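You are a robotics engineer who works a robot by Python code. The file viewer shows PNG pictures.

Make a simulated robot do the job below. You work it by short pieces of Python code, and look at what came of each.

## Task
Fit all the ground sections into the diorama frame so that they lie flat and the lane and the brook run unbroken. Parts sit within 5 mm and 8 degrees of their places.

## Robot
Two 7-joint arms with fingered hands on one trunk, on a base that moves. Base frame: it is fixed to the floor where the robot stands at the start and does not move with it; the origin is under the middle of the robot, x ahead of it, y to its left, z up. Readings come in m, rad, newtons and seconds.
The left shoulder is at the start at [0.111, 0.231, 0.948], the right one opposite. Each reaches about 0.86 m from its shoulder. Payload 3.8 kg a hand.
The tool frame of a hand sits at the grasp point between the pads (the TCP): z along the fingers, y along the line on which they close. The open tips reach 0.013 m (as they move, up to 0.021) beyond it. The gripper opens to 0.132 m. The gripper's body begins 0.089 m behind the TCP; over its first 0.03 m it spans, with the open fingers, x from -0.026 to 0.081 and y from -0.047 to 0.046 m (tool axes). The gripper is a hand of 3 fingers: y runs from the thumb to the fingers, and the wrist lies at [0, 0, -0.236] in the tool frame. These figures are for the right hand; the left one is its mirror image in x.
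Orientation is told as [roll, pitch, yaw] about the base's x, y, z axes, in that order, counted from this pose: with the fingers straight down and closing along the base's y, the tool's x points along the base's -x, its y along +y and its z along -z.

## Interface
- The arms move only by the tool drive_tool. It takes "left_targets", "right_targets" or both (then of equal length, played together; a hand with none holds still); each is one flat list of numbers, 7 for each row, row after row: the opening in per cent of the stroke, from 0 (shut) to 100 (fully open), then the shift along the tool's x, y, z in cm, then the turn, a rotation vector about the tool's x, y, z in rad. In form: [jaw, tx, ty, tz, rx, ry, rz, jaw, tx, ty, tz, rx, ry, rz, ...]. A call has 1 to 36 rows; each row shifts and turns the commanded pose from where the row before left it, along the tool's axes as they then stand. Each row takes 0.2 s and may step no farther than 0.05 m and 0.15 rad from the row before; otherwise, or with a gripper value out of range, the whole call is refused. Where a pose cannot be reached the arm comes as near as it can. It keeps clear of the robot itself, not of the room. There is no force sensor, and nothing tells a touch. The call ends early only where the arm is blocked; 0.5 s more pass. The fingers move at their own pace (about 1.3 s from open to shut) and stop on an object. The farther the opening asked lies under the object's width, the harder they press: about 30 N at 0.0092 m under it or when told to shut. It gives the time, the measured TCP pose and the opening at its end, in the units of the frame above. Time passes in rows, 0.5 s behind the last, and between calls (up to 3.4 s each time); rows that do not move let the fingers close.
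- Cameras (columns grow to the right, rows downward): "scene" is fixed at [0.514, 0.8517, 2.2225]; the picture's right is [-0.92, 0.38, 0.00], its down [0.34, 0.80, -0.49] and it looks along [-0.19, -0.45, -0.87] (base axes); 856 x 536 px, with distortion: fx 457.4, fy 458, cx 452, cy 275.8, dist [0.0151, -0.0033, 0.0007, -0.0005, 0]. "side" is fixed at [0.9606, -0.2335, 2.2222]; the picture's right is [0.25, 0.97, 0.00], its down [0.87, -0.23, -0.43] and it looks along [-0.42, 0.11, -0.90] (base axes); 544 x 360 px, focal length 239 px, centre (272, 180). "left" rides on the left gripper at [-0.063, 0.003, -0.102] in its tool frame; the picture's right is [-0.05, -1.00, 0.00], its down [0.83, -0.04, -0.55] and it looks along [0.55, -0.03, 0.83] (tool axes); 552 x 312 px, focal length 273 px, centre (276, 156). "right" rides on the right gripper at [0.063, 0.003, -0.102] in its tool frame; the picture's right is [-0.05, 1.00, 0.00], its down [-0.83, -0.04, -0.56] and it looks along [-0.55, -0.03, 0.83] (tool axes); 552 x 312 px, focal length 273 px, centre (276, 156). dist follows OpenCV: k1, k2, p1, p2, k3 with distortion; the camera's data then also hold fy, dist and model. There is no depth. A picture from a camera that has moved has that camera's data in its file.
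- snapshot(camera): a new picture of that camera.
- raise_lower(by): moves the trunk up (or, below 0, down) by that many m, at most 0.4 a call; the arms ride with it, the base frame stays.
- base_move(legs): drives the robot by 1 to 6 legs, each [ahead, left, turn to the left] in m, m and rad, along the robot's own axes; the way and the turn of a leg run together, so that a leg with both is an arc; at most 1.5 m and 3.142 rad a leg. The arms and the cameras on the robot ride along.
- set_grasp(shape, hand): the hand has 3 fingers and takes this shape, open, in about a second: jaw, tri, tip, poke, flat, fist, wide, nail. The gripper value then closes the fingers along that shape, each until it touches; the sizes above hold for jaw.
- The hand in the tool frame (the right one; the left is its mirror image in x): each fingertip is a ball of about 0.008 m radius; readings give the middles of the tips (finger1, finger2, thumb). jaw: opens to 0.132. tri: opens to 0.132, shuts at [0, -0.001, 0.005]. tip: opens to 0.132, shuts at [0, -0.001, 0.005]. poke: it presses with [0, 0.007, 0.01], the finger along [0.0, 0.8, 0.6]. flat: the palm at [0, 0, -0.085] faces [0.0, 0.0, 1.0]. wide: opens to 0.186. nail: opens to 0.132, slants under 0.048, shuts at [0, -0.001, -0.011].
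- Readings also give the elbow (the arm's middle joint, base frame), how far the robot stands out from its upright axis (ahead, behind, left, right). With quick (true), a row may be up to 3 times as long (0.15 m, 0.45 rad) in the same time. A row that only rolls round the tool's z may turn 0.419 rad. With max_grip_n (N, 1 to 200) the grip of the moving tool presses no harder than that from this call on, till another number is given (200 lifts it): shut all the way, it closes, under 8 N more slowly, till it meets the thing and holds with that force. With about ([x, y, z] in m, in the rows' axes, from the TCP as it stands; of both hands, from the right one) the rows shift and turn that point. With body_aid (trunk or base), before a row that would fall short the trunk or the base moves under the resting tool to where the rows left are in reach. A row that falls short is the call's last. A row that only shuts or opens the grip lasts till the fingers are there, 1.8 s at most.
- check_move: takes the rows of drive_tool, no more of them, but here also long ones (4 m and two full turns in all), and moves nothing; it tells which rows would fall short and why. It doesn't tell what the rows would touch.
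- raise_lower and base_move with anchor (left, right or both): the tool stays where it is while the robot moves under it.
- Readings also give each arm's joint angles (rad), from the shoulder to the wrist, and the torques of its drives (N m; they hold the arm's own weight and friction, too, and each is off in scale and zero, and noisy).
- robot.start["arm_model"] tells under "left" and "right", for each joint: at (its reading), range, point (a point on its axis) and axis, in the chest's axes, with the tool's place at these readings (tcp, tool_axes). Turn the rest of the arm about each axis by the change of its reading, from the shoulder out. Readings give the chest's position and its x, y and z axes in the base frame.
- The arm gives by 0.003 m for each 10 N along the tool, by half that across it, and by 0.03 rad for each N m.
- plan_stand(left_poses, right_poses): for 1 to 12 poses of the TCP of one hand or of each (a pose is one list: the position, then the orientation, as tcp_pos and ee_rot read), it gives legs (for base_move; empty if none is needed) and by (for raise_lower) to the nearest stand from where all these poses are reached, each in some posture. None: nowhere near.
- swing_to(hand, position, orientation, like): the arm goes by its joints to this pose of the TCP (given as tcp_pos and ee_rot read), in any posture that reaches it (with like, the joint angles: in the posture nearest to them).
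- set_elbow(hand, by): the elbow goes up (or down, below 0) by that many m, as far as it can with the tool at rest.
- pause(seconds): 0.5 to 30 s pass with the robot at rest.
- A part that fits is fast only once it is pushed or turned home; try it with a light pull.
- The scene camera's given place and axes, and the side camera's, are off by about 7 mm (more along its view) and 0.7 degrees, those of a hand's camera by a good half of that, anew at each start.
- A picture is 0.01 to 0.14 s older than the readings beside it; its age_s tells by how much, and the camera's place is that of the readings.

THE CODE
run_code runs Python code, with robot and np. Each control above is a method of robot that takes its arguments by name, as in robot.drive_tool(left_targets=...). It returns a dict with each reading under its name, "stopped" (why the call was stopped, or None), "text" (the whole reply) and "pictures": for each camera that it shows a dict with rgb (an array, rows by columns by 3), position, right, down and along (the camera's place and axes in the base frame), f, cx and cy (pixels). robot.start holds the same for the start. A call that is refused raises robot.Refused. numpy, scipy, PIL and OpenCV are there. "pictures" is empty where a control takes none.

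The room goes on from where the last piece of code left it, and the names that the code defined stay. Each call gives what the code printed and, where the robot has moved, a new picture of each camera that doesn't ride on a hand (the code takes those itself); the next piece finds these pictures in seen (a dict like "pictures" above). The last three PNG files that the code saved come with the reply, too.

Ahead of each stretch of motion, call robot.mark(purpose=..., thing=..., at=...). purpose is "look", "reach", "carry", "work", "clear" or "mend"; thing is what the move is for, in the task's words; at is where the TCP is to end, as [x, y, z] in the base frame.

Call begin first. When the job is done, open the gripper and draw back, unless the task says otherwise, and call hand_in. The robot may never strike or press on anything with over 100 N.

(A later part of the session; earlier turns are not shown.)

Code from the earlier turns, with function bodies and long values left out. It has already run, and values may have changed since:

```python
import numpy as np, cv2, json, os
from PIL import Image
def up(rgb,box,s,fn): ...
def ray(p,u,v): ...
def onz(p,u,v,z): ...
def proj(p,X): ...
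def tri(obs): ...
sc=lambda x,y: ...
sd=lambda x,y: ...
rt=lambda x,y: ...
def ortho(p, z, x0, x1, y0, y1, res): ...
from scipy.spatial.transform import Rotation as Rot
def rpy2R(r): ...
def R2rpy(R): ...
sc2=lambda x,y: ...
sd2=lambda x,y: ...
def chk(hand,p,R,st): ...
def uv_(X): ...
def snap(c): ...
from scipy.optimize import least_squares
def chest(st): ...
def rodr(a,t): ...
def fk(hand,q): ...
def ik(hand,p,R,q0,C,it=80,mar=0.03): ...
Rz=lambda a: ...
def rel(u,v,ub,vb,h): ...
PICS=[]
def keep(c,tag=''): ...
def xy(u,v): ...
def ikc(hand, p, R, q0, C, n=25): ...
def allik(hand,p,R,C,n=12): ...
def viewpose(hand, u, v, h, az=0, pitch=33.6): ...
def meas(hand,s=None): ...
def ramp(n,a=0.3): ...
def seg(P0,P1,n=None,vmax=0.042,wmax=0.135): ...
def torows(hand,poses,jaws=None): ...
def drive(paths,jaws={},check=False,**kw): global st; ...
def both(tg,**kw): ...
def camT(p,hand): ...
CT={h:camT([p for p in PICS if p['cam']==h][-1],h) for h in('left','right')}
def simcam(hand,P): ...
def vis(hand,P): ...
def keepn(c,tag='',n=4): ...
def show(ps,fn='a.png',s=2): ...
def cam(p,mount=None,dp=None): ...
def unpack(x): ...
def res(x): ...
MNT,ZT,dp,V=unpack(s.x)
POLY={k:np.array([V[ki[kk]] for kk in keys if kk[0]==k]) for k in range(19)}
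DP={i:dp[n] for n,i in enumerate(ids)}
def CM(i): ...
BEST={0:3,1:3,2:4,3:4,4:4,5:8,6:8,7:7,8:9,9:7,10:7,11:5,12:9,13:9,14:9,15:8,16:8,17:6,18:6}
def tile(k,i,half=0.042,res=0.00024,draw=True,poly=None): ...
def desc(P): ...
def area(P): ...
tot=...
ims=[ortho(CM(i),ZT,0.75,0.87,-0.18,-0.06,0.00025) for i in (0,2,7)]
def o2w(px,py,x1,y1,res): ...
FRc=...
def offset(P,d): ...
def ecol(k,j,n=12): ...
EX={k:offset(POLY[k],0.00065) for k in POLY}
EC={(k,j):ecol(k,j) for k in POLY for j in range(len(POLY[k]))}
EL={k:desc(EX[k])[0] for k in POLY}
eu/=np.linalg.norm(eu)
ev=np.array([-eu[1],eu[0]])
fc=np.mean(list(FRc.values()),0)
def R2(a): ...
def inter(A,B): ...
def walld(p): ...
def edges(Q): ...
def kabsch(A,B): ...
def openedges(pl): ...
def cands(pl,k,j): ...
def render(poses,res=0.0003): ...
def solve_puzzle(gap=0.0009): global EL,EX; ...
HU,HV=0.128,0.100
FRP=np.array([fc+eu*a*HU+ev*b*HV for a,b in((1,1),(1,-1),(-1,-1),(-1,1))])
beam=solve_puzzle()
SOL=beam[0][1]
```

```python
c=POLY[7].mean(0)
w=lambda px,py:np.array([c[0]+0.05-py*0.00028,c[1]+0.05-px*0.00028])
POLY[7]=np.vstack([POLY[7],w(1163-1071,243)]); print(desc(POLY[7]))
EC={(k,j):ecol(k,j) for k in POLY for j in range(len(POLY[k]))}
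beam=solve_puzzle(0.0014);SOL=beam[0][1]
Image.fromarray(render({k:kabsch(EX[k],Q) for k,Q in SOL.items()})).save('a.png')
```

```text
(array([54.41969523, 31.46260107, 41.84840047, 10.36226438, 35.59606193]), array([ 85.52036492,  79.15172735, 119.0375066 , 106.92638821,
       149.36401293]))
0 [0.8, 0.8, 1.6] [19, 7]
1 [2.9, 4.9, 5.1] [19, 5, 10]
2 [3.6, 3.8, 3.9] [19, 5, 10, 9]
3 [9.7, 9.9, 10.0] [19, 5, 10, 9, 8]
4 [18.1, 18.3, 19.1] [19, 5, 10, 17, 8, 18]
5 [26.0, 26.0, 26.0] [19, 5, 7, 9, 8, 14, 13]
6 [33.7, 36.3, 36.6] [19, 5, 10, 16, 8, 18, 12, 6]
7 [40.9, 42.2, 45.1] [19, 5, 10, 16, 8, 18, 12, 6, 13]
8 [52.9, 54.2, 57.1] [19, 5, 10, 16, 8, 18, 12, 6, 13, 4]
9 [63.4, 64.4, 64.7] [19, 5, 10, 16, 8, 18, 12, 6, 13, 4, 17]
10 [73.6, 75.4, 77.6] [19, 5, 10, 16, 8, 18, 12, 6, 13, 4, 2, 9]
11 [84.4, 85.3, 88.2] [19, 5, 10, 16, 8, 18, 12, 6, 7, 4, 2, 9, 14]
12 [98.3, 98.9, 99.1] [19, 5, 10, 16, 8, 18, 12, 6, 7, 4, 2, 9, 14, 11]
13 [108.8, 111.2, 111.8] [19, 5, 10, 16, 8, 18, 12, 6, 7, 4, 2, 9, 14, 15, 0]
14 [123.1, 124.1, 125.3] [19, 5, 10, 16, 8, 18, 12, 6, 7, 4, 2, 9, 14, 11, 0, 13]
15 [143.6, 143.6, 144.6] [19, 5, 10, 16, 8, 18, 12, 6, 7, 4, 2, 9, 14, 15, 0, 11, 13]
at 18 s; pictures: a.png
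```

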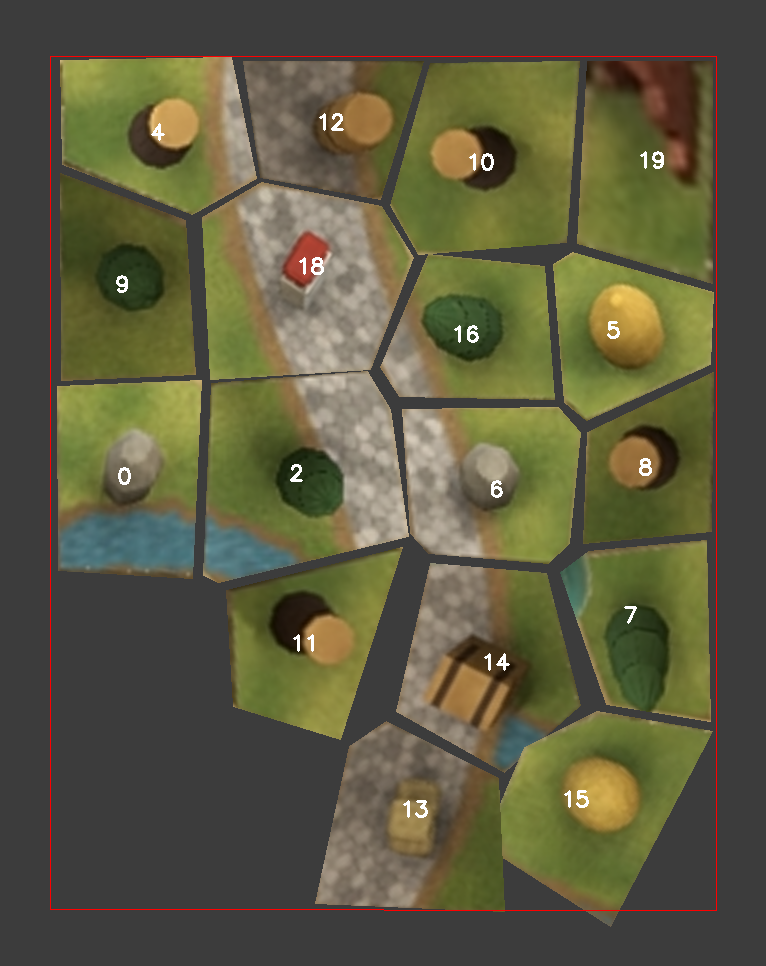

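```python
from scipy.ndimage import map_coordinates, gaussian_filter1d
def fingermask(rgb,grow=3):
    f=cv2.GaussianBlur(rgb,(0,0),1.0).astype(float);r,g,b=f[...,0],f[...,1],f[...,2]
    teal=((g>r*1.25+3)&(b>r*1.15+3)&(b>g*0.72))
    dark=(f.max(-1)<85)&(f.max(-1)-f.min(-1)<14)
    m=cv2.morphologyEx((teal|dark).astype(np.uint8),cv2.MORPH_CLOSE,np.ones((7,7),np.uint8))
    n,lab=cv2.connectedComponents(m);keepl=set(lab[-3:,:].ravel())|set(lab[150:,:2].ravel())|set(lab[150:,-2:].ravel());keepl.discard(0)
    m=np.isin(lab,list(keepl)).astype(np.uint8)
    cs,_=cv2.findContours(m,cv2.RETR_EXTERNAL,cv2.CHAIN_APPROX_NONE);cv2.drawContours(m,cs,-1,1,-1)
    return cv2.dilate(m,cv2.getStructuringElement(cv2.MORPH_ELLIPSE,(2*grow+1,2*grow+1)))>0
def lab_of(p):
    if 'lab' not in p:
        L=cv2.cvtColor(p['rgb'].astype(np.float32)/255,cv2.COLOR_RGB2Lab); L[...,1:]*=1.6; p['lab']=L
    return p['lab']
def edge_pts(p,a,b,rng=2.5,mask=None,step=3.0,end=2.0,sig=None):
    # a,b pixel ends; returns measured points on the edge
    L=np.linalg.norm(b-a)
    if L<2*end+1:return np.zeros((0,2))
    d=(b-a)/L;n=np.array([-d[1],d[0]]);m=max(1,int((L-2*end)/step));ts=end+(np.arange(m)+.5)*(L-2*end)/m
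    ss=np.arange(-rng-1.5,rng+1.51,0.25);al=np.array([-1.2,-0.4,0.4,1.2])*min(1,(L-2*end)/3)
    P=a+(ts[:,None,None]+al[None,:,None])[...,None]*d+ss[None,None,:,None]*n
    ok=((P[...,0]>0)&(P[...,0]<551)&(P[...,1]>0)&(P[...,1]<311)).all((1,2))
    if mask is not None:
        c=a+ts[:,None]*d; ok&=~mask[np.clip(c[:,1].round().astype(int),0,311),np.clip(c[:,0].round().astype(int),0,551)]
    if not ok.any():return np.zeros((0,2))
    P=P[ok];ts=ts[ok];lab=lab_of(p)
    pr=cv2.remap(lab,P[...,0].reshape(len(ts),-1).astype(np.float32),P[...,1].reshape(len(ts),-1).astype(np.float32),cv2.INTER_CUBIC).reshape(len(ts),4,len(ss),3).mean(1)
    g=np.linalg.norm(gaussian_filter1d(pr,2.0,axis=1,order=1,mode='nearest'),axis=2)*4
    g=0.6*g+0.4*g.mean(0)
    w=np.exp(-0.5*(ss/(sig or rng*0.8))**2)*(np.abs(ss)<=rng);out=[]
    for t,gg in zip(ts,g):
        pk=[i for i in range(1,len(ss)-1) if gg[i]>=gg[i-1] and gg[i]>gg[i+1] and w[i]>0 and gg[i]>3]
        if not pk:continue
        i=max(pk,key=lambda i:gg[i]*w[i]);o=0.5*(gg[i-1]-gg[i+1])/(gg[i-1]-2*gg[i]+gg[i+1]);out.append(a+t*d+(ss[i]+o*0.25)*n)
    return np.array(out).reshape(-1,2)
def ldist(pts,a,b):
    d=(b-a)/np.linalg.norm(b-a);return (pts-a)@np.array([-d[1],d[0]])
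def P3(P,z): return np.c_[P,np.full(len(P),z)]
def cent(P):
    Q=np.roll(P,-1,0);cr=P[:,0]*Q[:,1]-P[:,1]*Q[:,0];return ((P+Q)*cr[:,None]).sum(0)/(3*cr.sum())
for p in PICS: p['fm']=fingermask(p['rgb'],4)
# coarse shifts for the far pictures
def best_shift(p,polys,R=8):
    lab=lab_of(p);gx=cv2.Sobel(lab,cv2.CV_32F,1,0)/8;gy=cv2.Sobel(lab,cv2.CV_32F,0,1)/8
    pts=[];ns=[]
    for uv in polys:
        for a,b in edges(uv):
            L=np.linalg.norm(b-a);d=(b-a)/L
            for t in np.arange(1,L,2): pts.append(a+t*d);ns.append([-d[1],d[0]])
    pts=np.array(pts);ns=np.array(ns);best=(0,0,0)
    for dx in np.arange(-R,R+.1,0.5):
        for dy in np.arange(-R,R+.1,0.5):
            q=(pts+[dx,dy]).astype(np.float32)
            g=cv2.remap(gx,q[:,:1],q[:,1:],cv2.INTER_LINEAR)[:,0]*ns[:,:1]+cv2.remap(gy,q[:,:1],q[:,1:],cv2.INTER_LINEAR)[:,0]*ns[:,1:]
            s=np.sqrt(np.linalg.norm(g*[0.5,1,1],axis=1)).mean()
            if s>best[0]:best=(s,dx,dy)
    return np.array(best[1:])
def overlay(p,polys,box=None,s=3,pts=None):
    im=cv2.resize(p['rgb'],None,fx=s,fy=s,interpolation=cv2.INTER_CUBIC)
    for uv in polys:
        col=(255,0,0)
        if isinstance(uv,tuple):uv,col=uv
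        cv2.polylines(im,[(((uv+.5)*s-.5)*16).astype(np.int32)],True,col,1,cv2.LINE_AA,4)
    if pts is not None:
        for q in pts: cv2.circle(im,tuple((((q+.5)*s-.5)).round().astype(int).tolist()),1,(0,0,255),-1)
    if box: im=im[box[1]*s:box[3]*s,box[0]*s:box[2]*s]
    return im
SH={}
for i,ks in {0:[0,1,2,3],1:[11,0],2:[1,2,3,4,5,6,7,14,16,17,18]}.items():
    for k in ks: SH[i,k]=best_shift(PICS[i],[proj(CM(i),P3(POLY[k],ZT))],7)
print(SH)
Image.fromarray(overlay(PICS[2],[proj(CM(2),P3(POLY[k],ZT))+SH[i,k] for i,k in SH if i==2],(130,0,450,250),4)).save('a.png')
Image.fromarray(np.hstack([overlay(PICS[i],[],(0,60,140,200),5) if j==0 else overlay(PICS[i],[],(400,60,540,200),5) for i in (8,) for j in (0,1)])).save('b.png')
Image.fromarray(np.hstack([overlay(PICS[i],[],(0,60,140,200),5) if j==0 else overlay(PICS[i],[],(400,60,540,200),5) for i in (1,) for j in (0,1)])).save('c.png')
```

```text
{(0, 0): array([-2. , -1.5]), (0, 1): array([-2., -1.]), (0, 2): array([-1.5, -1. ]), (0, 3): array([-1.5, -1. ]), (1, 11): array([2. , 2.5]), (1, 0): array([-0.5,  4.5]), (2, 1): array([-3. , -0.5]), (2, 2): array([-2. , -0.5]), (2, 3): array([-2.,  0.]), (2, 4): array([-1.5,  0.5]), (2, 5): array([-2.,  0.]), (2, 6): array([-2.,  0.]), (2, 7): array([-3.,  0.]), (2, 14): array([-2. , -0.5]), (2, 16): array([-1.5, -0.5]), (2, 17): array([-2.5,  0.5]), (2, 18): array([-1.5,  0. ])}
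at 18 s; pictures: a.png, b.png, c.png
```

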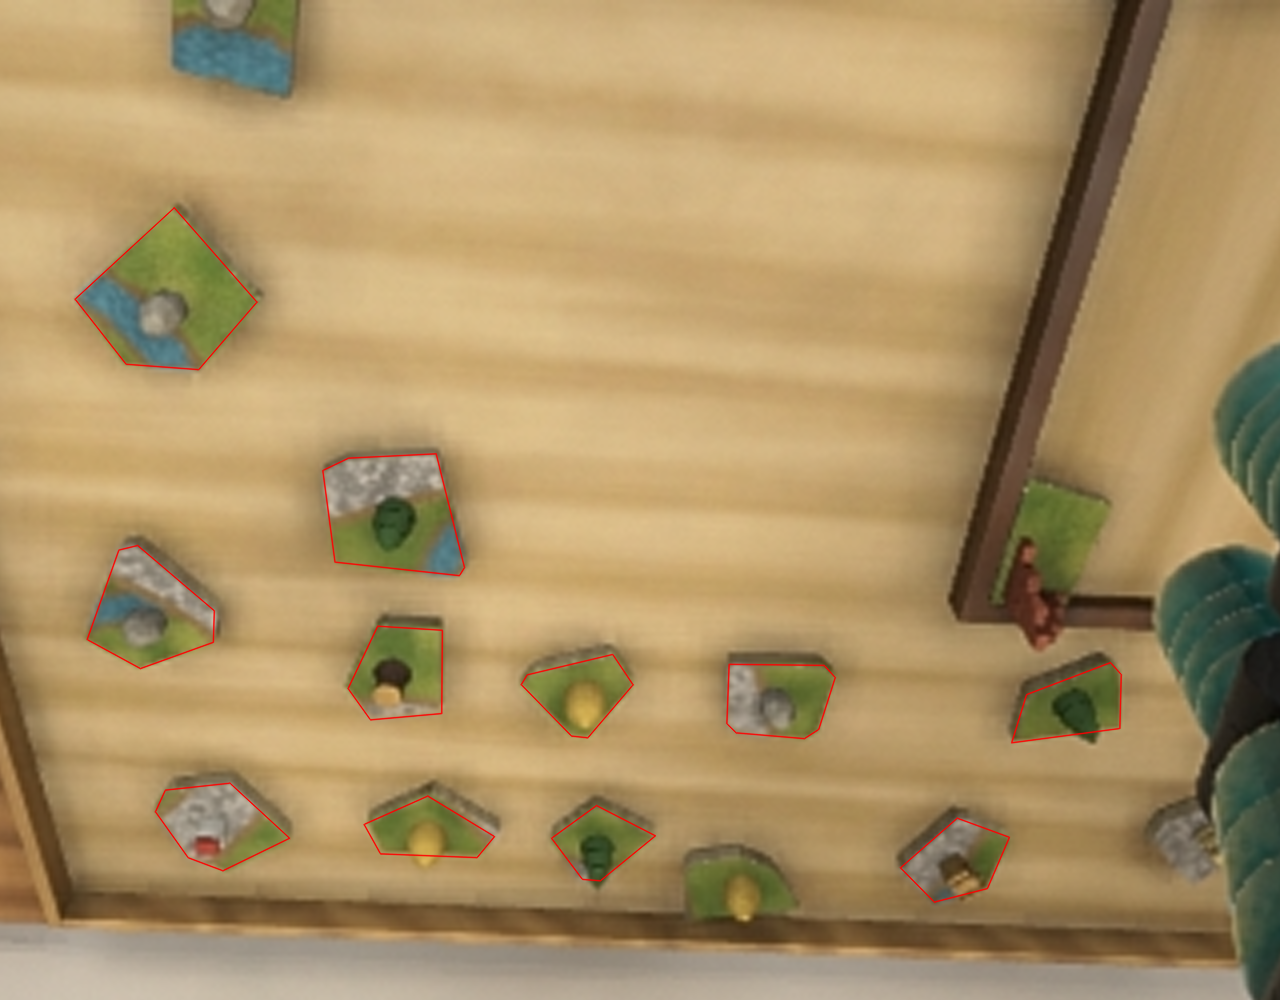

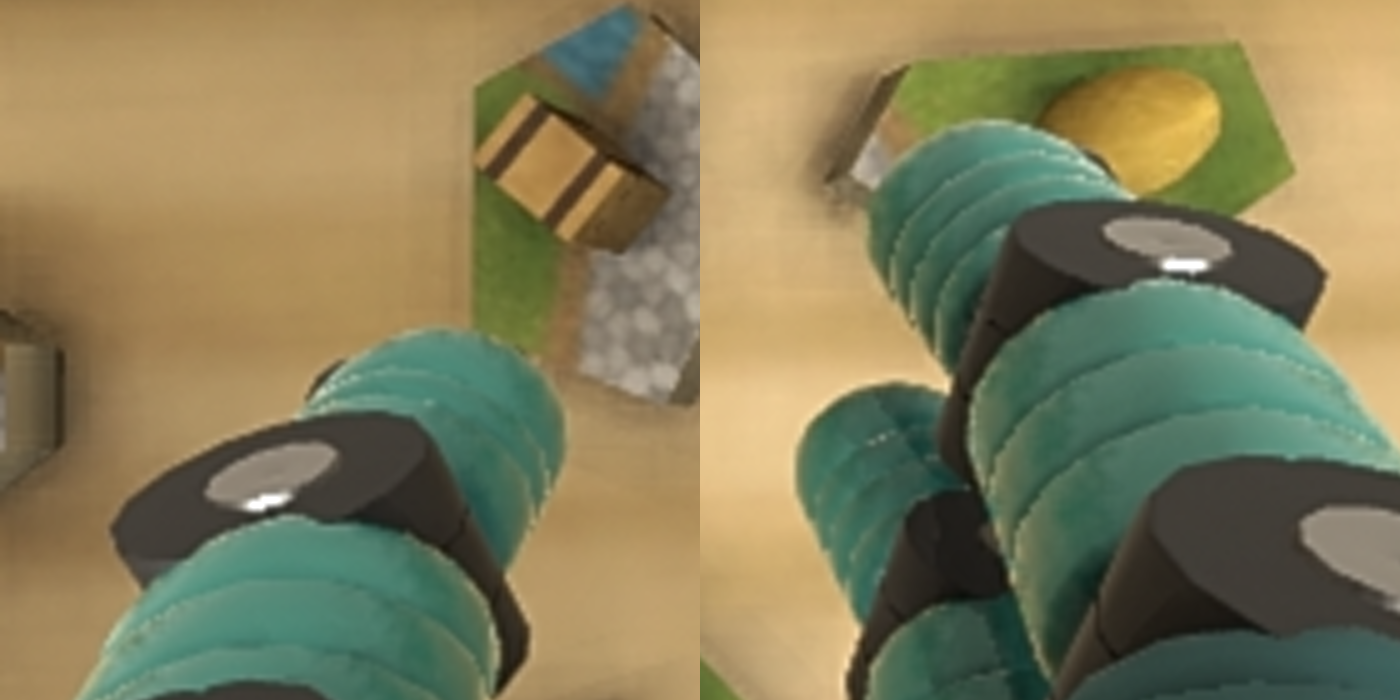

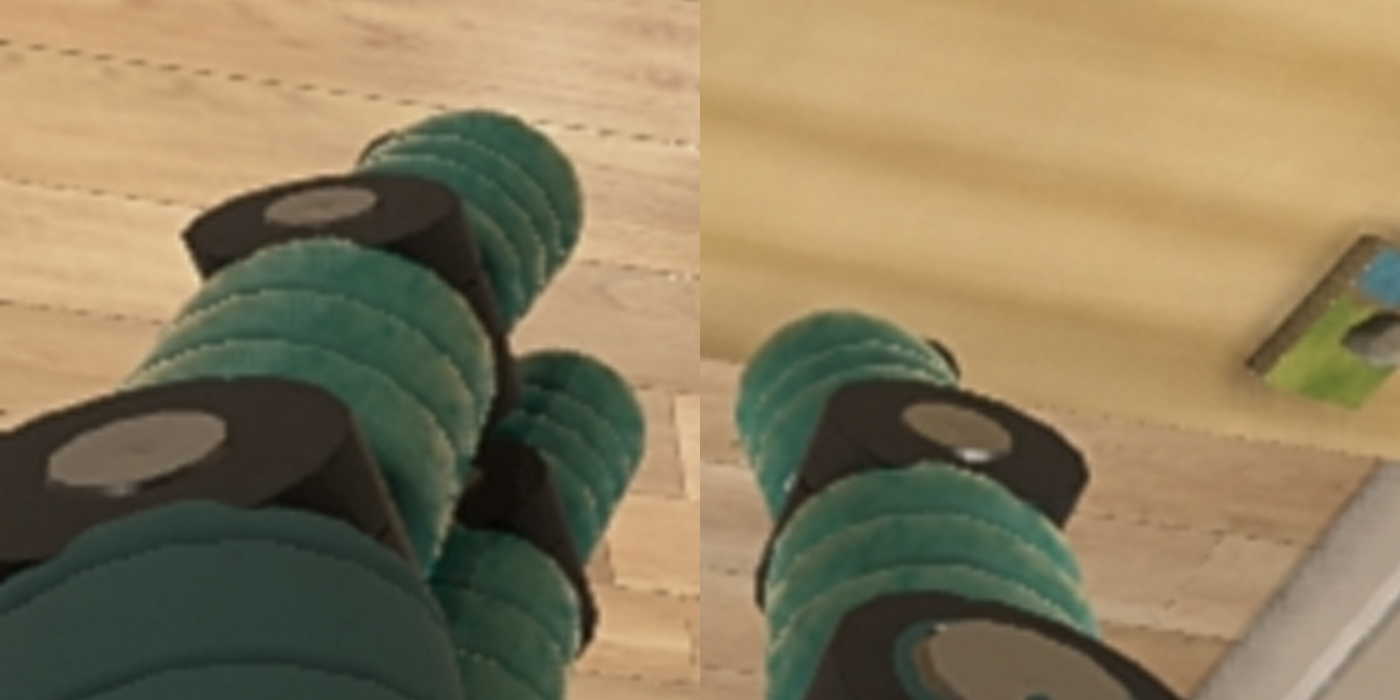

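```python
TIPS={'right':[np.array([0.0122,0.0738,0.0048]),np.array([-0.0122,0.0738,0.0049]),np.array([0.0001,-0.0752,0.0041])],'left':[np.array([-0.0120,0.074,0.0049]),np.array([0.0122,0.0739,0.005]),np.array([0.0001,-0.075,0.0042])]}
def zc(pl): return np.array([((x/5-0.4) if x<700 else 400+(x-700)/5-0.4,60+y/5-0.4) for x,y in pl])
SIL={'right':[zc([(1000,121),(960,124),(915,148),(880,185),(868,225)]),zc([(895,382),(850,392),(815,422),(797,462)]),zc([(445,329),(490,337),(530,362),(557,400),(566,435)])],
 'left':[zc([(480,110),(520,119),(555,146),(577,183),(582,212)]),zc([(560,350),(600,361),(630,388),(644,425)]),zc([(840,310),(800,318),(765,342),(742,378),(738,410)])]}
for h in('left','right'):
    a=[camT(p,h) for p in PICS if p['cam']==h]; print(h,np.round([x[0]*1000 for x in a],1).tolist())
    CT[h]=(np.array([0.063 if h=='right' else -0.063,0.0033,-0.1022]),Rot.from_matrix(np.array([x[1] for x in a])).mean().as_matrix())
    print(np.round([Rot.from_matrix(CT[h][1].T@x[1]).as_rotvec()*1000 for x in a],1).tolist())
def toolcam(h,m):
    M=CT[h][1];return CT[h][0]+M@m[:3],M@Rot.from_rotvec(m[3:6]).as_matrix()
def tipres(h,m,r):
    c,M=toolcam(h,m);o=[]
    for T,uv in zip(TIPS[h],SIL[h]):
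        d=np.c_[(uv[:,0]-275.5)/272.7,(uv[:,1]-155.5)/272.7,np.ones(len(uv))]@M.T;d/=np.linalg.norm(d,axis=1)[:,None]
        o+=list(np.linalg.norm(np.cross(d,T-c),axis=1)-r)
    return np.array(o)
def knobmask(c,kn,z0,r=0.011,h=0.042):
    m=np.zeros((312,552),np.uint8);a=np.linspace(0,2*np.pi,12)
    for q in kn:
        X=np.vstack([np.c_[q[0]+r*np.cos(a),q[1]+r*np.sin(a),np.full(12,z)] for z in(z0,z0+h)])
        if ((X-c['position'])@c['along']).min()<0.02:continue
        cv2.fillConvexPoly(m,cv2.convexHull(proj(c,X).astype(np.int32)),1)
    return m>0
USE={0:[0,1,2,3,4,5,6],1:[11],2:[0,1,2,3,4,5,6,7,14,16,17,18],3:[0,1],4:[1,2,3,4,5,6],5:[10,11],6:[3,4,5,15,16,17,18,2],7:[7,8,9,10,12,13],8:[5,6,7,14,15,16,17],9:[6,7,8,9,12,13,14,15]}
for k in(4,5,6):SH[0,k]=np.array([-1.5,-1])
SH[2,0]=np.array([-3,-1.])
def collect(useSH,rng):
    EO=[]
    for i,ks in USE.items():
        c=CM(i);p=PICS[i];m=p['fm']|knobmask(c,[cent(POLY[k]) for k in range(19)],ZT)
        for k in ks:
            uv=proj(c,P3(POLY[k],ZT))+(SH.get((i,k),0) if useSH else 0)
            for j,(a,b) in enumerate(edges(uv)):
                for q in edge_pts(p,a,b,rng,m,end=1.5): EO.append((i,k,j,q[0],q[1]))
    return np.array(EO)
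def BA(EO):
    global MNT,ZT,DP,POLY
    ids=sorted(USE);off=np.cumsum([0]+[len(POLY[k]) for k in range(19)]);V0=np.vstack([POLY[k] for k in range(19)])
    I,K,J=EO[:,:3].astype(int).T;ia=off[K]+J;ib=off[K]+(J+1)%np.diff(off)[K];n0=14+6*len(ids)
    def res(x,raw=False):
        m={'left':x[:6],'right':x[6:12]};z=x[12];dp=x[14:n0].reshape(-1,6);V=P3(x[n0:].reshape(-1,2),z);r=np.zeros(len(EO))
        for n,i in enumerate(ids):
            s=I==i;uv=proj(cam(PICS[i],m[PICS[i]['cam']],dp[n]),V);a,b=uv[ia[s]],uv[ib[s]];d=b-a;e=EO[s,3:]-a
            r[s]=(d[:,0]*e[:,1]-d[:,1]*e[:,0])/np.linalg.norm(d,axis=1)
        if raw:return r
        r=np.sign(r)*np.sqrt(2*np.log1p((r/0.4)**2/2))*0.4
        return np.r_[r/0.8,np.ravel([m[h]/np.r_[0.003,0.003,0.008,[0.007]*3] for h in m]),np.ravel(dp/np.r_[[0.0006]*3,[0.001]*3]),(x[n0:]-V0.ravel())/0.002,tipres('left',x[:6],x[13])/0.0007,tipres('right',x[6:12],x[13])/0.0007,(x[13]-0.008)/0.001]
    x0=np.r_[MNT['left'],MNT['right'],ZT,0.008,np.ravel([DP.get(i,np.zeros(6)) for i in ids]),V0.ravel()]
    s=least_squares(res,x0,x_scale=1e-3,max_nfev=15);x=s.x
    MNT={'left':x[:6],'right':x[6:12]};ZT=x[12];DP={i:x[14+6*n:20+6*n] for n,i in enumerate(ids)};V=x[n0:].reshape(-1,2)
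    for k in range(19):POLY[k]=V[off[k]:off[k+1]]
    r=res(x,True);print('mad',np.median(np.abs(r)),'ZT',ZT,'rtip',x[13],{h:(MNT[h]*1000).round(1) for h in MNT});print('sd',(np.sqrt(np.diag(np.linalg.inv(s.jac.T@s.jac)))[:14]*1000).round(1))
    print(np.round([DP[i]*1000 for i in ids],1));print((tipres('left',x[:6],x[13])*1000).round(1),(tipres('right',x[6:12],x[13])*1000).round(1))
EO=collect(True,2.0);print(len(EO));BA(EO)
EO=collect(False,1.5);BA(EO)
def ov(i,s=3,box=None): return overlay(PICS[i],[proj(CM(i),P3(POLY[k],ZT)) for k in USE[i]],box,s)
Image.fromarray(np.vstack([ov(9,3,(60,20,552,290)),ov(8,3,(60,10,552,270))])).save('a.png')
Image.fromarray(np.vstack([ov(6,3,(0,20,470,312)),ov(4,3,(0,50,470,260))])).save('b.png')
```

```text
left [[-63.1, 3.6, -101.3], [-63.8, 5.6, -100.9], [-62.4, 4.2, -101.7], [-64.2, 3.1, -101.8]]
[[-0.7, -0.5, -0.7], [0.4, 1.0, -0.4], [-1.7, -0.2, 0.8], [2.0, -0.4, 0.3]]
right [[64.3, 2.4, -101.7], [62.5, 3.3, -103.6], [62.4, 4.3, -102.8], [61.9, 3.0, -103.2], [63.6, 1.4, -102.2], [62.3, 2.6, -103.4]]
[[1.0, 0.8, -0.3], [0.5, 0.2, 0.5], [-0.8, 0.8, 1.0], [-0.1, -1.5, -2.0], [0.5, -1.0, -1.2], [-1.1, 0.7, 2.0]]
2204
mad 0.07648451166484808 ZT 0.8202146002633602 rtip 0.008271977671209298 {'left': array([ 4.6,  4.5, -1.7,  4.4, -3.6, -0.5]), 'right': array([ 1.3, -0.6, 11.2, -4.6, 11.2, -4.7])}
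sd [0.4 0.5 0.7 1.9 1.6 1.2 0.3 0.4 0.7 1.1 1.  0.9 0.8 0.3]
[[ 0.4  0.4  0.3  0.3 -0.8  0.6]
 [ 0.5  1.   0.2  1.3 -0.5 -0.4]
 [-0.3  0.6  0.1  0.9  0.2  0.4]
 [-0.   0.6 -0.3  0.4 -0.  -0. ]
 [ 1.  -0.3 -0.2 -0.1 -0.7 -0.4]
 [-0.9  0.3 -0.1  0.2  0.6  0.4]
 [ 0.   0.1 -0.5  0.3 -0.2  0. ]
 [ 0.4  0.8  0.5  0.4 -0.6 -0.1]
 [ 1.1  0.9 -0.3  0.7 -0.4  0.1]
 [-0.6  1.4  0.4  0.   0.5  0. ]]
[-0.7 -0.5 -0.7 -0.8 -0.8  0.2 -0.1 -0.7 -1.2  0.5  0.5  0.3  0.3  0.2] [-0.8 -0.3  0.   0.5  0.6  0.5  0.7  0.5  0.3  0.4  0.5  0.3  0.2  0.3]
mad 0.06635408640703144 ZT 0.8204698576505616 rtip 0.008278063858533182 {'left': array([ 4.9,  4.4, -1.8,  4.3, -3.2, -1.1]), 'right': array([ 1.5, -0.6, 11.1, -5. , 10.9, -4.3])}
sd [0.4 0.5 0.7 1.8 1.6 1.2 0.3 0.4 0.7 1.1 0.9 0.9 0.7 0.3]
[[ 0.4  0.3  0.2  0.2 -0.7  0.5]
 [ 0.4  0.7  0.1  0.9 -0.5 -0.3]
 [-0.4  0.5  0.1  0.7  0.2  0.2]
 [-0.1  0.5 -0.2  0.4  0.1  0. ]
 [ 0.9 -0.5 -0.1 -0.2 -0.5 -0.5]
 [-0.8 -0.1 -0.  -0.1  0.5  0.3]
 [-0.1 -0.1 -0.5  0.2 -0.1 -0. ]
 [ 0.4  0.4  0.5  0.2 -0.5  0. ]
 [ 1.   0.6 -0.3  0.6 -0.5  0.2]
 [-0.6  1.1  0.3  0.1  0.6  0. ]]
[-0.7 -0.4 -0.5 -0.6 -0.5  0.1  0.  -0.4 -0.9  0.5  0.4  0.1 -0.  -0.2] [-0.8 -0.3 -0.1  0.3  0.4  0.5  0.7  0.4  0.1  0.5  0.6  0.4  0.2  0.3]
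at 18 s; pictures: a.png, b.png
```

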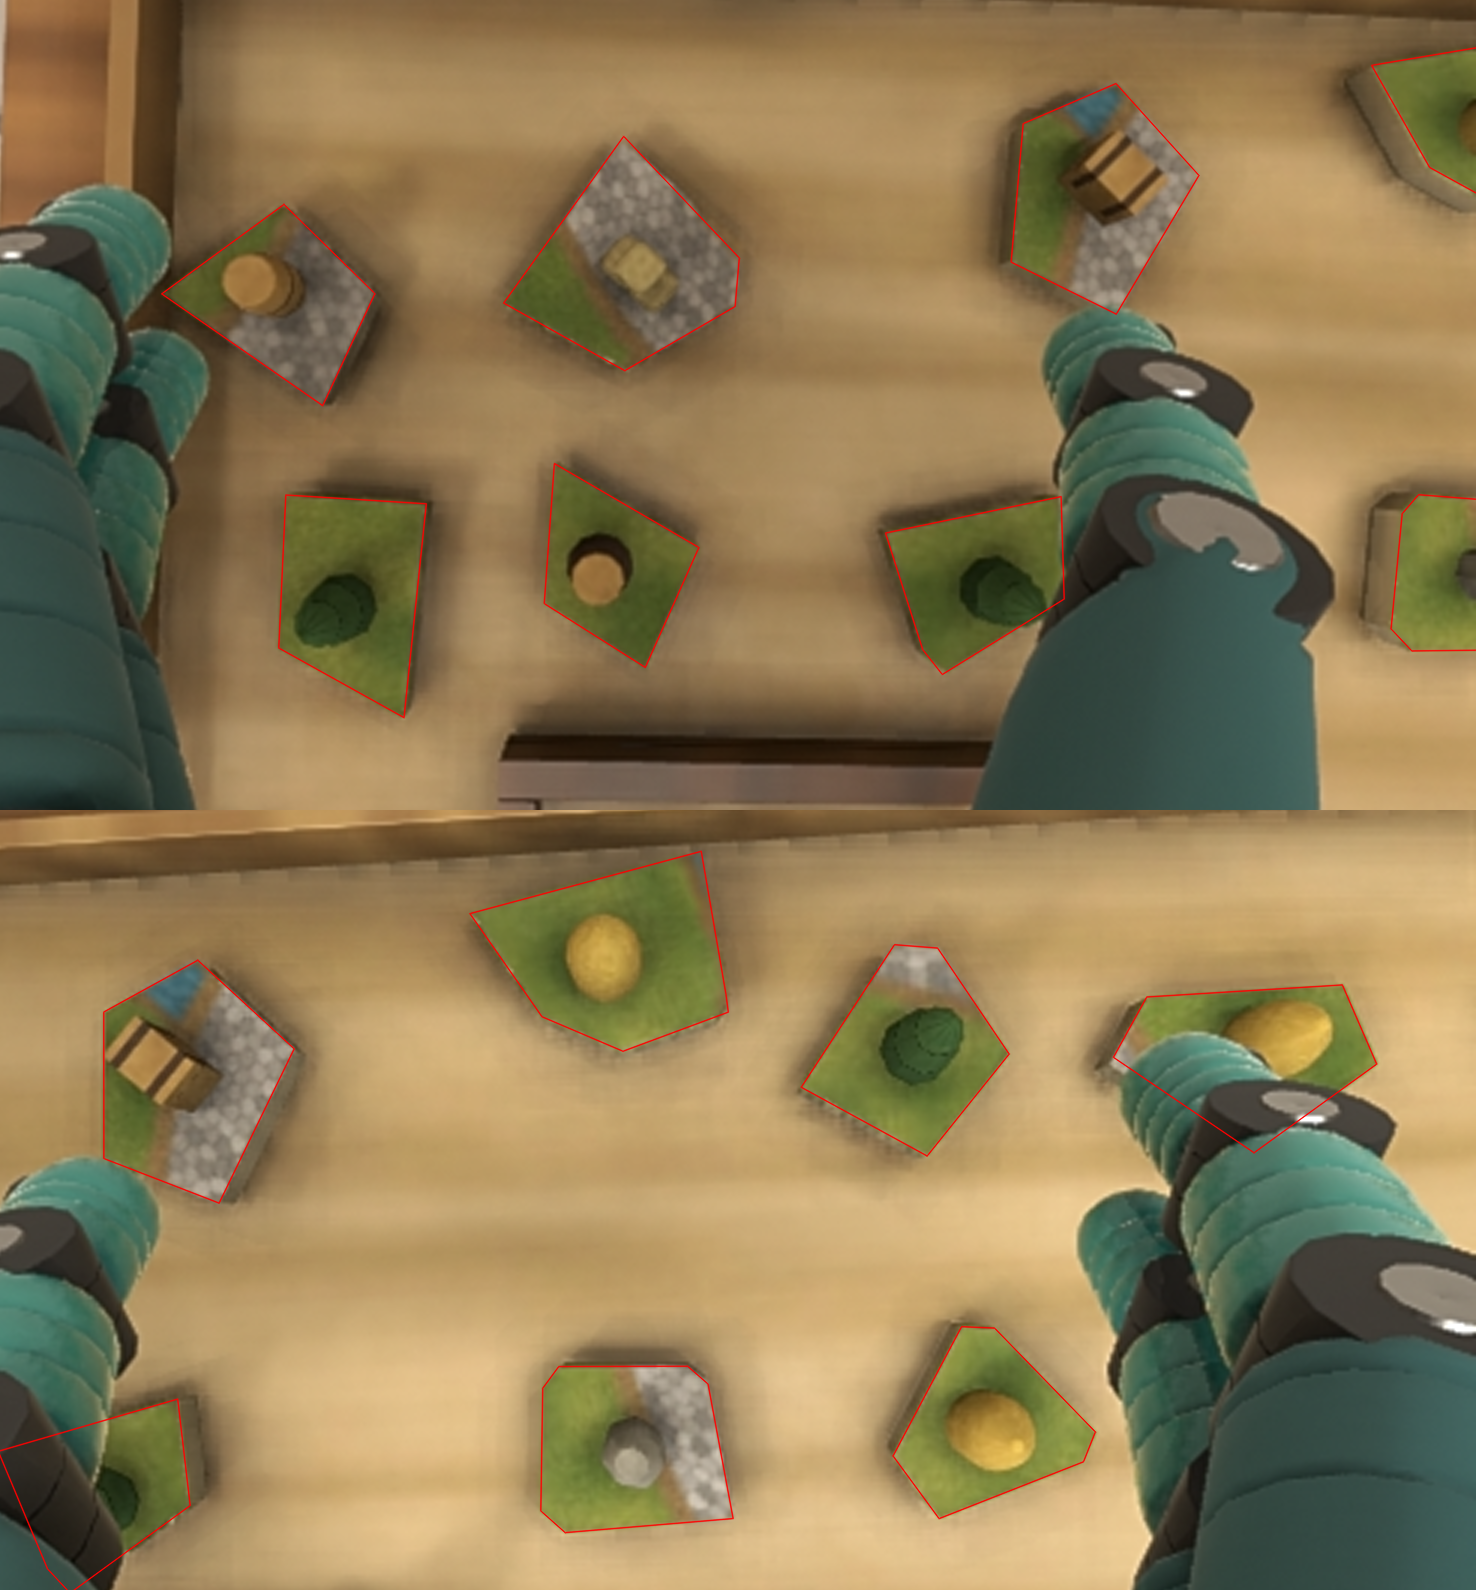

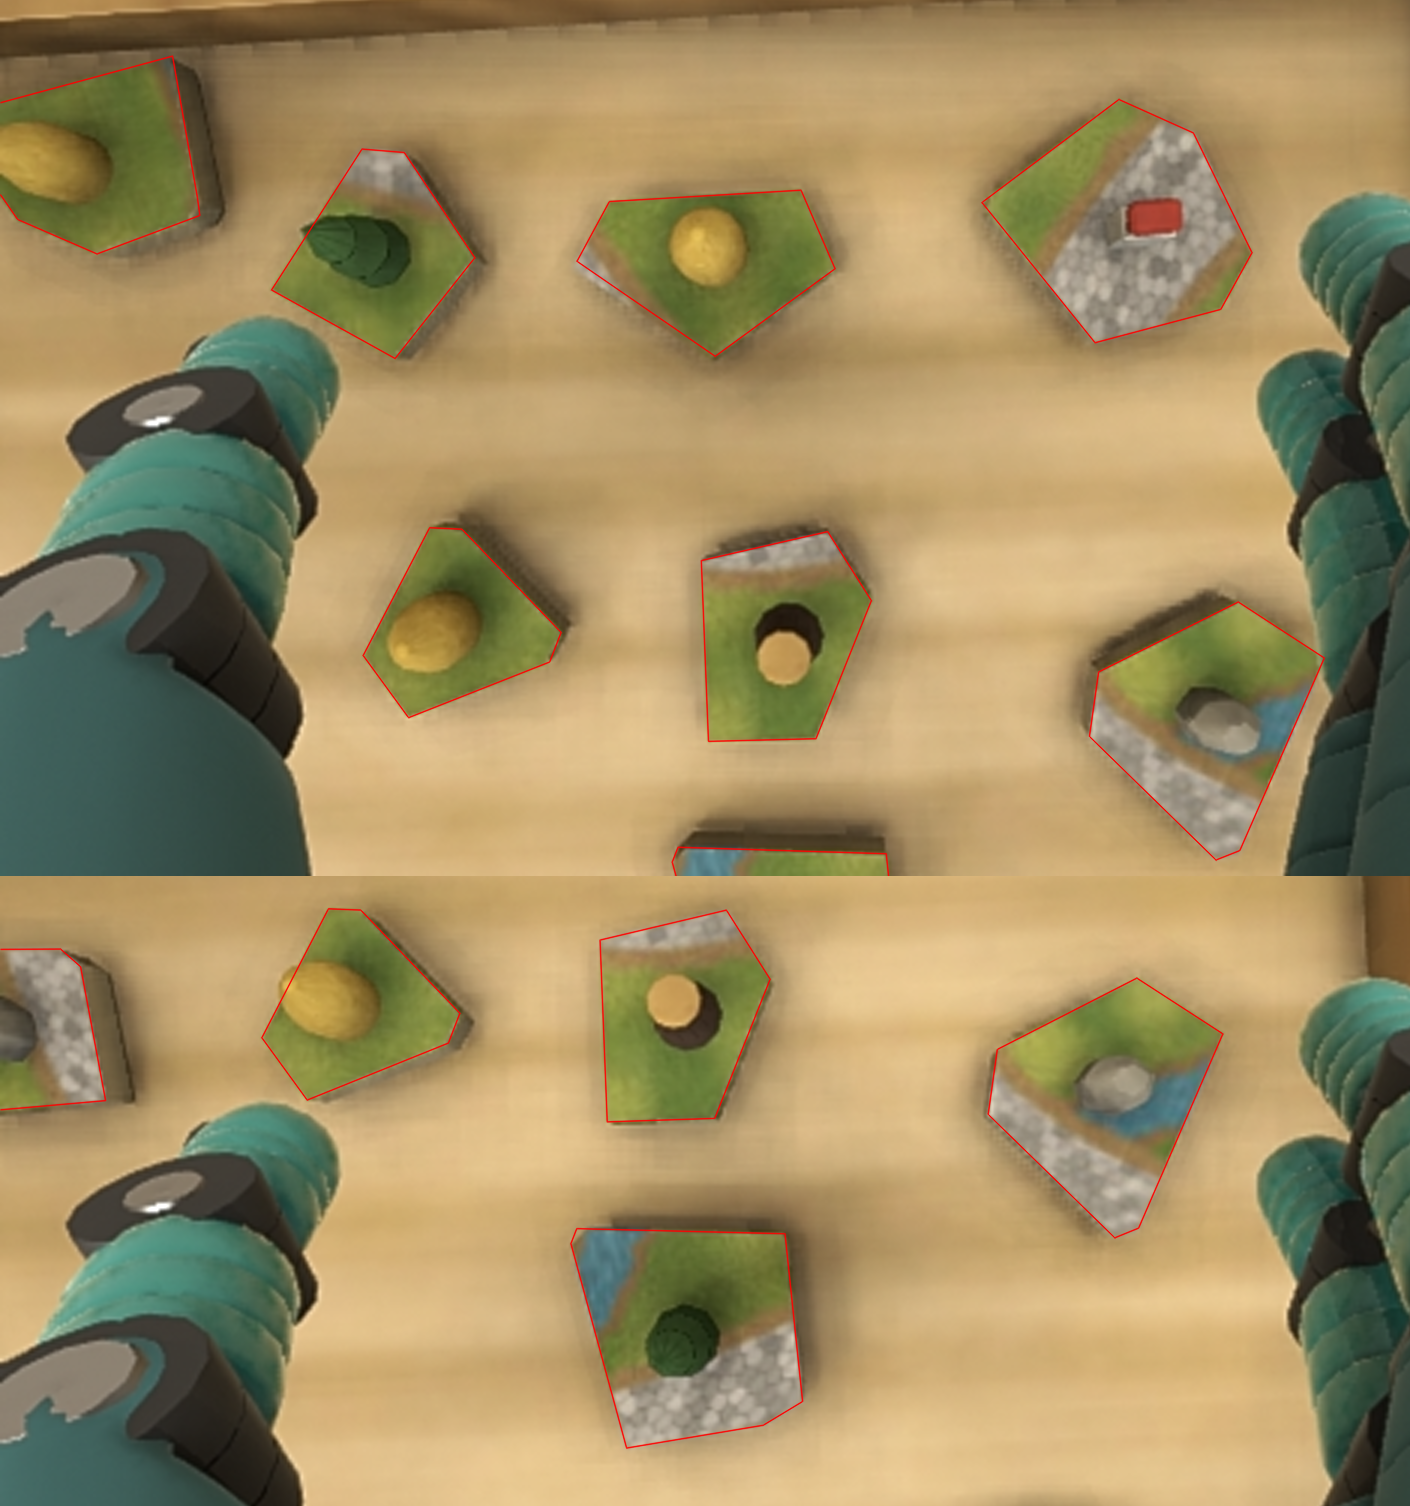

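```python
print(desc(POLY[15])); 
POLY[15]=np.vstack([POLY[15][:2],POLY[15][2:4].mean(0),POLY[15][4:]])
pk=lambda i,x,y:(CM(i),(x+.5)/2-.5,((y%624)+.5)/2-.5)
print('FL outer',tri([pk(7,557,935),pk(9,453,1172)]),'FL inner',tri([pk(7,583,961),pk(9,479,1197)]))
print('FR outer',tri([pk(7,1048,948),pk(8,362,598),pk(2,738,933)]))
print('NL outer',tri([pk(5,497,1113),pk(1,479,205)]))
def rect(fr,hu,hv,z):
    e1=np.array([np.cos(fr[2]),np.sin(fr[2])]);e2=np.array([-e1[1],e1[0]])
    return P3(np.array([fr[:2]+e1*a*hu+e2*b*hv for a,b in((1,1),(1,-1),(-1,-1),(-1,1))]),z)
zf=0.8215
oc=np.array([onz(*pk(7,557,935),zf),onz(*pk(7,1048,948),zf),onz(*pk(1,724,240),zf),onz(*pk(5,497,1113),zf)])[:,:2]
print(oc,np.linalg.norm(oc-np.roll(oc,1,0),axis=1))
d=oc[0]-oc[3]+oc[1]-oc[2];FR=np.r_[oc.mean(0),np.arctan2(d[1],d[0]),0.128,0.100,0.012,zf]
for it in range(2):
    FO=[]
    for i in (1,2,5,7,8,9):
        c=CM(i);p=PICS[i];m=p['fm']|knobmask(c,[rect(FR,0.105,0.08,0)[1]],0.82,0.04,0.07) if i not in(8,9) else p['fm']
        for w in (0,1):
            uv=proj(c,rect(FR,FR[3]+w*FR[5],FR[4]+w*FR[5],FR[6]))
            for j,(a,b) in enumerate(edges(uv)):
                for q in edge_pts(p,a,b,2.0 if it==0 else 1.2,m,step=6): FO.append((i,w,j,*q))
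    FO=np.array(FO)
    def rf(x):
        r=np.zeros(len(FO))
        for i in set(FO[:,0].astype(int)):
            for w in(0,1):
                uv=proj(CM(i),rect(x,x[3]+w*x[5],x[4]+w*x[5],x[6]))
                for j,(a,b) in enumerate(edges(uv)):
                    s=(FO[:,0]==i)&(FO[:,1]==w)&(FO[:,2]==j);r[s]=ldist(FO[s,3:],a,b)
        return r
    s=least_squares(rf,FR,loss='cauchy',f_scale=0.4,x_scale=1e-3);FR=s.x;print(FR,np.degrees(FR[2]),np.median(np.abs(s.fun)))
for key in sorted({tuple(a) for a in FO[:,:3].astype(int).tolist()}):
    m=(FO[:,:3]==key).all(1);print(key,m.sum(),np.median(s.fun[m]).round(2),end=' | ')
def fov(i,s,box): return overlay(PICS[i],[proj(CM(i),rect(FR,FR[3]+w*FR[5],FR[4]+w*FR[5],FR[6])) for w in(0,1)],box,s)
Image.fromarray(np.vstack([fov(5,4,(190,0,490,260)),fov(7,4,(252,140,552,270))])).save('a.png')
# height scans
def zscan(i,segs,zs):
    p=PICS[i];lab=lab_of(p);out=[]
    for z in zs:
        tot=[]
        for A,B in segs:
            a,b=proj(CM(i),np.array([np.r_[A,z],np.r_[B,z]]));d=(b-a)/np.linalg.norm(b-a);n=np.array([-d[1],d[0]]);P=a+np.outer(np.linspace(.15,.85,30),b-a)
            f=lambda Q:cv2.remap(lab,Q[:,:1].astype(np.float32),Q[:,1:].astype(np.float32),cv2.INTER_CUBIC)[:,0]
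            tot.append(np.linalg.norm((f(P+n*.4)-f(P-n*.4)).mean(0)))
        out.append(np.mean(tot))
    out=np.array(out);return [(round(float(zs[j]),4),round(float(out[j]),1)) for j in range(1,len(zs)-1) if out[j]>out[j-1] and out[j]>out[j+1] and out[j]>2]
zs=np.arange(0.795,0.828,0.00025);I_=rect(FR,FR[3],FR[4],0)[:,:2];O_=rect(FR,FR[3]+FR[5],FR[4]+FR[5],0)[:,:2]
print('\nfloor near wall',zscan(5,[(I_[3],(I_[3]+I_[2])/2)],zs),zscan(1,[(I_[3],I_[2])],zs))
print('floor right wall',zscan(5,[(I_[1]*.7+I_[2]*.3,I_[1]*.4+I_[2]*.6)],zs),zscan(2,[(I_[0]*.4+I_[3]*.6,I_[3])],zs))
print('table at frame',zscan(9,[(O_[0],(O_[0]+O_[1])/2)],zs),zscan(8,[(O_[1],O_[1]*.7+O_[0]*.3)],zs),zscan(2,[(O_[1],O_[2])],zs))
for i,k,j in[(9,15,4),(9,6,5),(6,15,1),(4,6,2),(8,7,1),(6,3,5),(6,2,0)]: print('piece bottom',i,k,zscan(i,[edges(POLY[k])[j]],zs))
```

```text
(array([66.90625452, 40.360588  ,  5.04166687, 31.33937807, 24.68941389,
       35.22758645]), array([ 69.75504655,  85.16026761, 177.71187248, 102.60119381,
       136.65317359, 148.11844596]))
FL outer (array([0.89511529, 0.06552112, 0.82883879]), [0.0004, 0.0004]) FL inner (array([0.88253433, 0.05632079, 0.82815241]), [0.0002, 0.0002])
FR outer (array([ 0.85688872, -0.14486697,  0.82733844]), [0.0005, 0.0005, 0.0006])
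NL outer (array([0.62600352, 0.11387696, 0.82714107]), [0.0003, 0.0003])
[[ 0.89527303  0.06560073]
 [ 0.85629726 -0.15070285]
 [ 0.58453013 -0.09902962]
 [ 0.62317688  0.11574552]] [0.27667818 0.21978706 0.27663604 0.2182245 ]
[ 0.73940903 -0.016756   -0.18099466  0.12843093  0.09909925  0.01093352
  0.82100135] -10.37023037769472 0.27274465141256543
[ 0.73943512 -0.01663868 -0.17989425  0.12837866  0.09906589  0.01079277
  0.82115072] -10.30718154325004 0.17722798047305344
(1, 0, 1) 10 1.11 | (1, 0, 2) 18 0.44 | (1, 0, 3) 16 0.15 | (1, 1, 1) 16 0.99 | (1, 1, 2) 20 0.25 | (1, 1, 3) 16 0.54 | (2, 1, 1) 21 -0.22 | (5, 0, 1) 26 0.01 | (5, 0, 2) 26 0.02 | (5, 0, 3) 39 -0.1 | (5, 1, 1) 27 -0.05 | (5, 1, 2) 27 -0.3 | (5, 1, 3) 41 -0.15 | (7, 0, 0) 21 -0.1 | (7, 0, 1) 9 0.15 | (7, 0, 3) 3 1.31 | (7, 1, 0) 22 0.21 | (7, 1, 3) 26 0.33 | (9, 0, 3) 4 0.01 | (9, 1, 0) 4 -1.35 | (9, 1, 3) 6 0.01 | 
floor near wall [(0.7985, 3.2), (0.808, 20.6), (0.8125, 3.1), (0.8217, 13.4)] [(0.8065, 19.6), (0.8192, 12.6)]
floor right wall [(0.8072, 22.0), (0.8102, 2.7), (0.818, 4.1), (0.8212, 10.2)] [(0.8065, 2.5), (0.8075, 2.5), (0.808, 2.5), (0.812, 4.3), (0.815, 24.6), (0.8185, 3.3), (0.8272, 7.2)]
table at frame [(0.799, 2.4), (0.81, 9.8), (0.818, 2.7)] [(0.8012, 3.1), (0.8067, 2.1), (0.8095, 12.9), (0.8172, 3.7)] [(0.8205, 19.4), (0.8275, 2.7)]
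piece bottom 9 15 [(0.8032, 2.5), (0.804, 2.4), (0.8052, 2.4), (0.807, 2.8), (0.8095, 6.5), (0.8112, 6.5), (0.8197, 9.6), (0.8205, 9.7)]
piece bottom 9 6 [(0.7953, 2.2), (0.7997, 5.6), (0.8015, 2.5), (0.8027, 2.2), (0.8052, 2.6), (0.8097, 9.8), (0.8115, 7.4), (0.8205, 9.8)]
piece bottom 6 15 [(0.8047, 3.1), (0.8105, 6.5), (0.8125, 3.7), (0.8202, 8.6), (0.8217, 4.3), (0.826, 4.4)]
piece bottom 4 6 [(0.8047, 3.2), (0.8052, 3.2), (0.8075, 2.6), (0.8102, 9.9), (0.8117, 8.1), (0.8205, 14.9)]
piece bottom 8 7 [(0.803, 2.8), (0.8037, 2.7), (0.8062, 3.2), (0.8102, 3.0), (0.8122, 3.4), (0.8202, 10.9)]
piece bottom 6 3 [(0.803, 10.5), (0.812, 3.4), (0.8205, 19.7)]
piece bottom 6 2 [(0.803, 4.9), (0.8112, 5.1), (0.8205, 17.9)]
at 18 s; pictures: a.png
```

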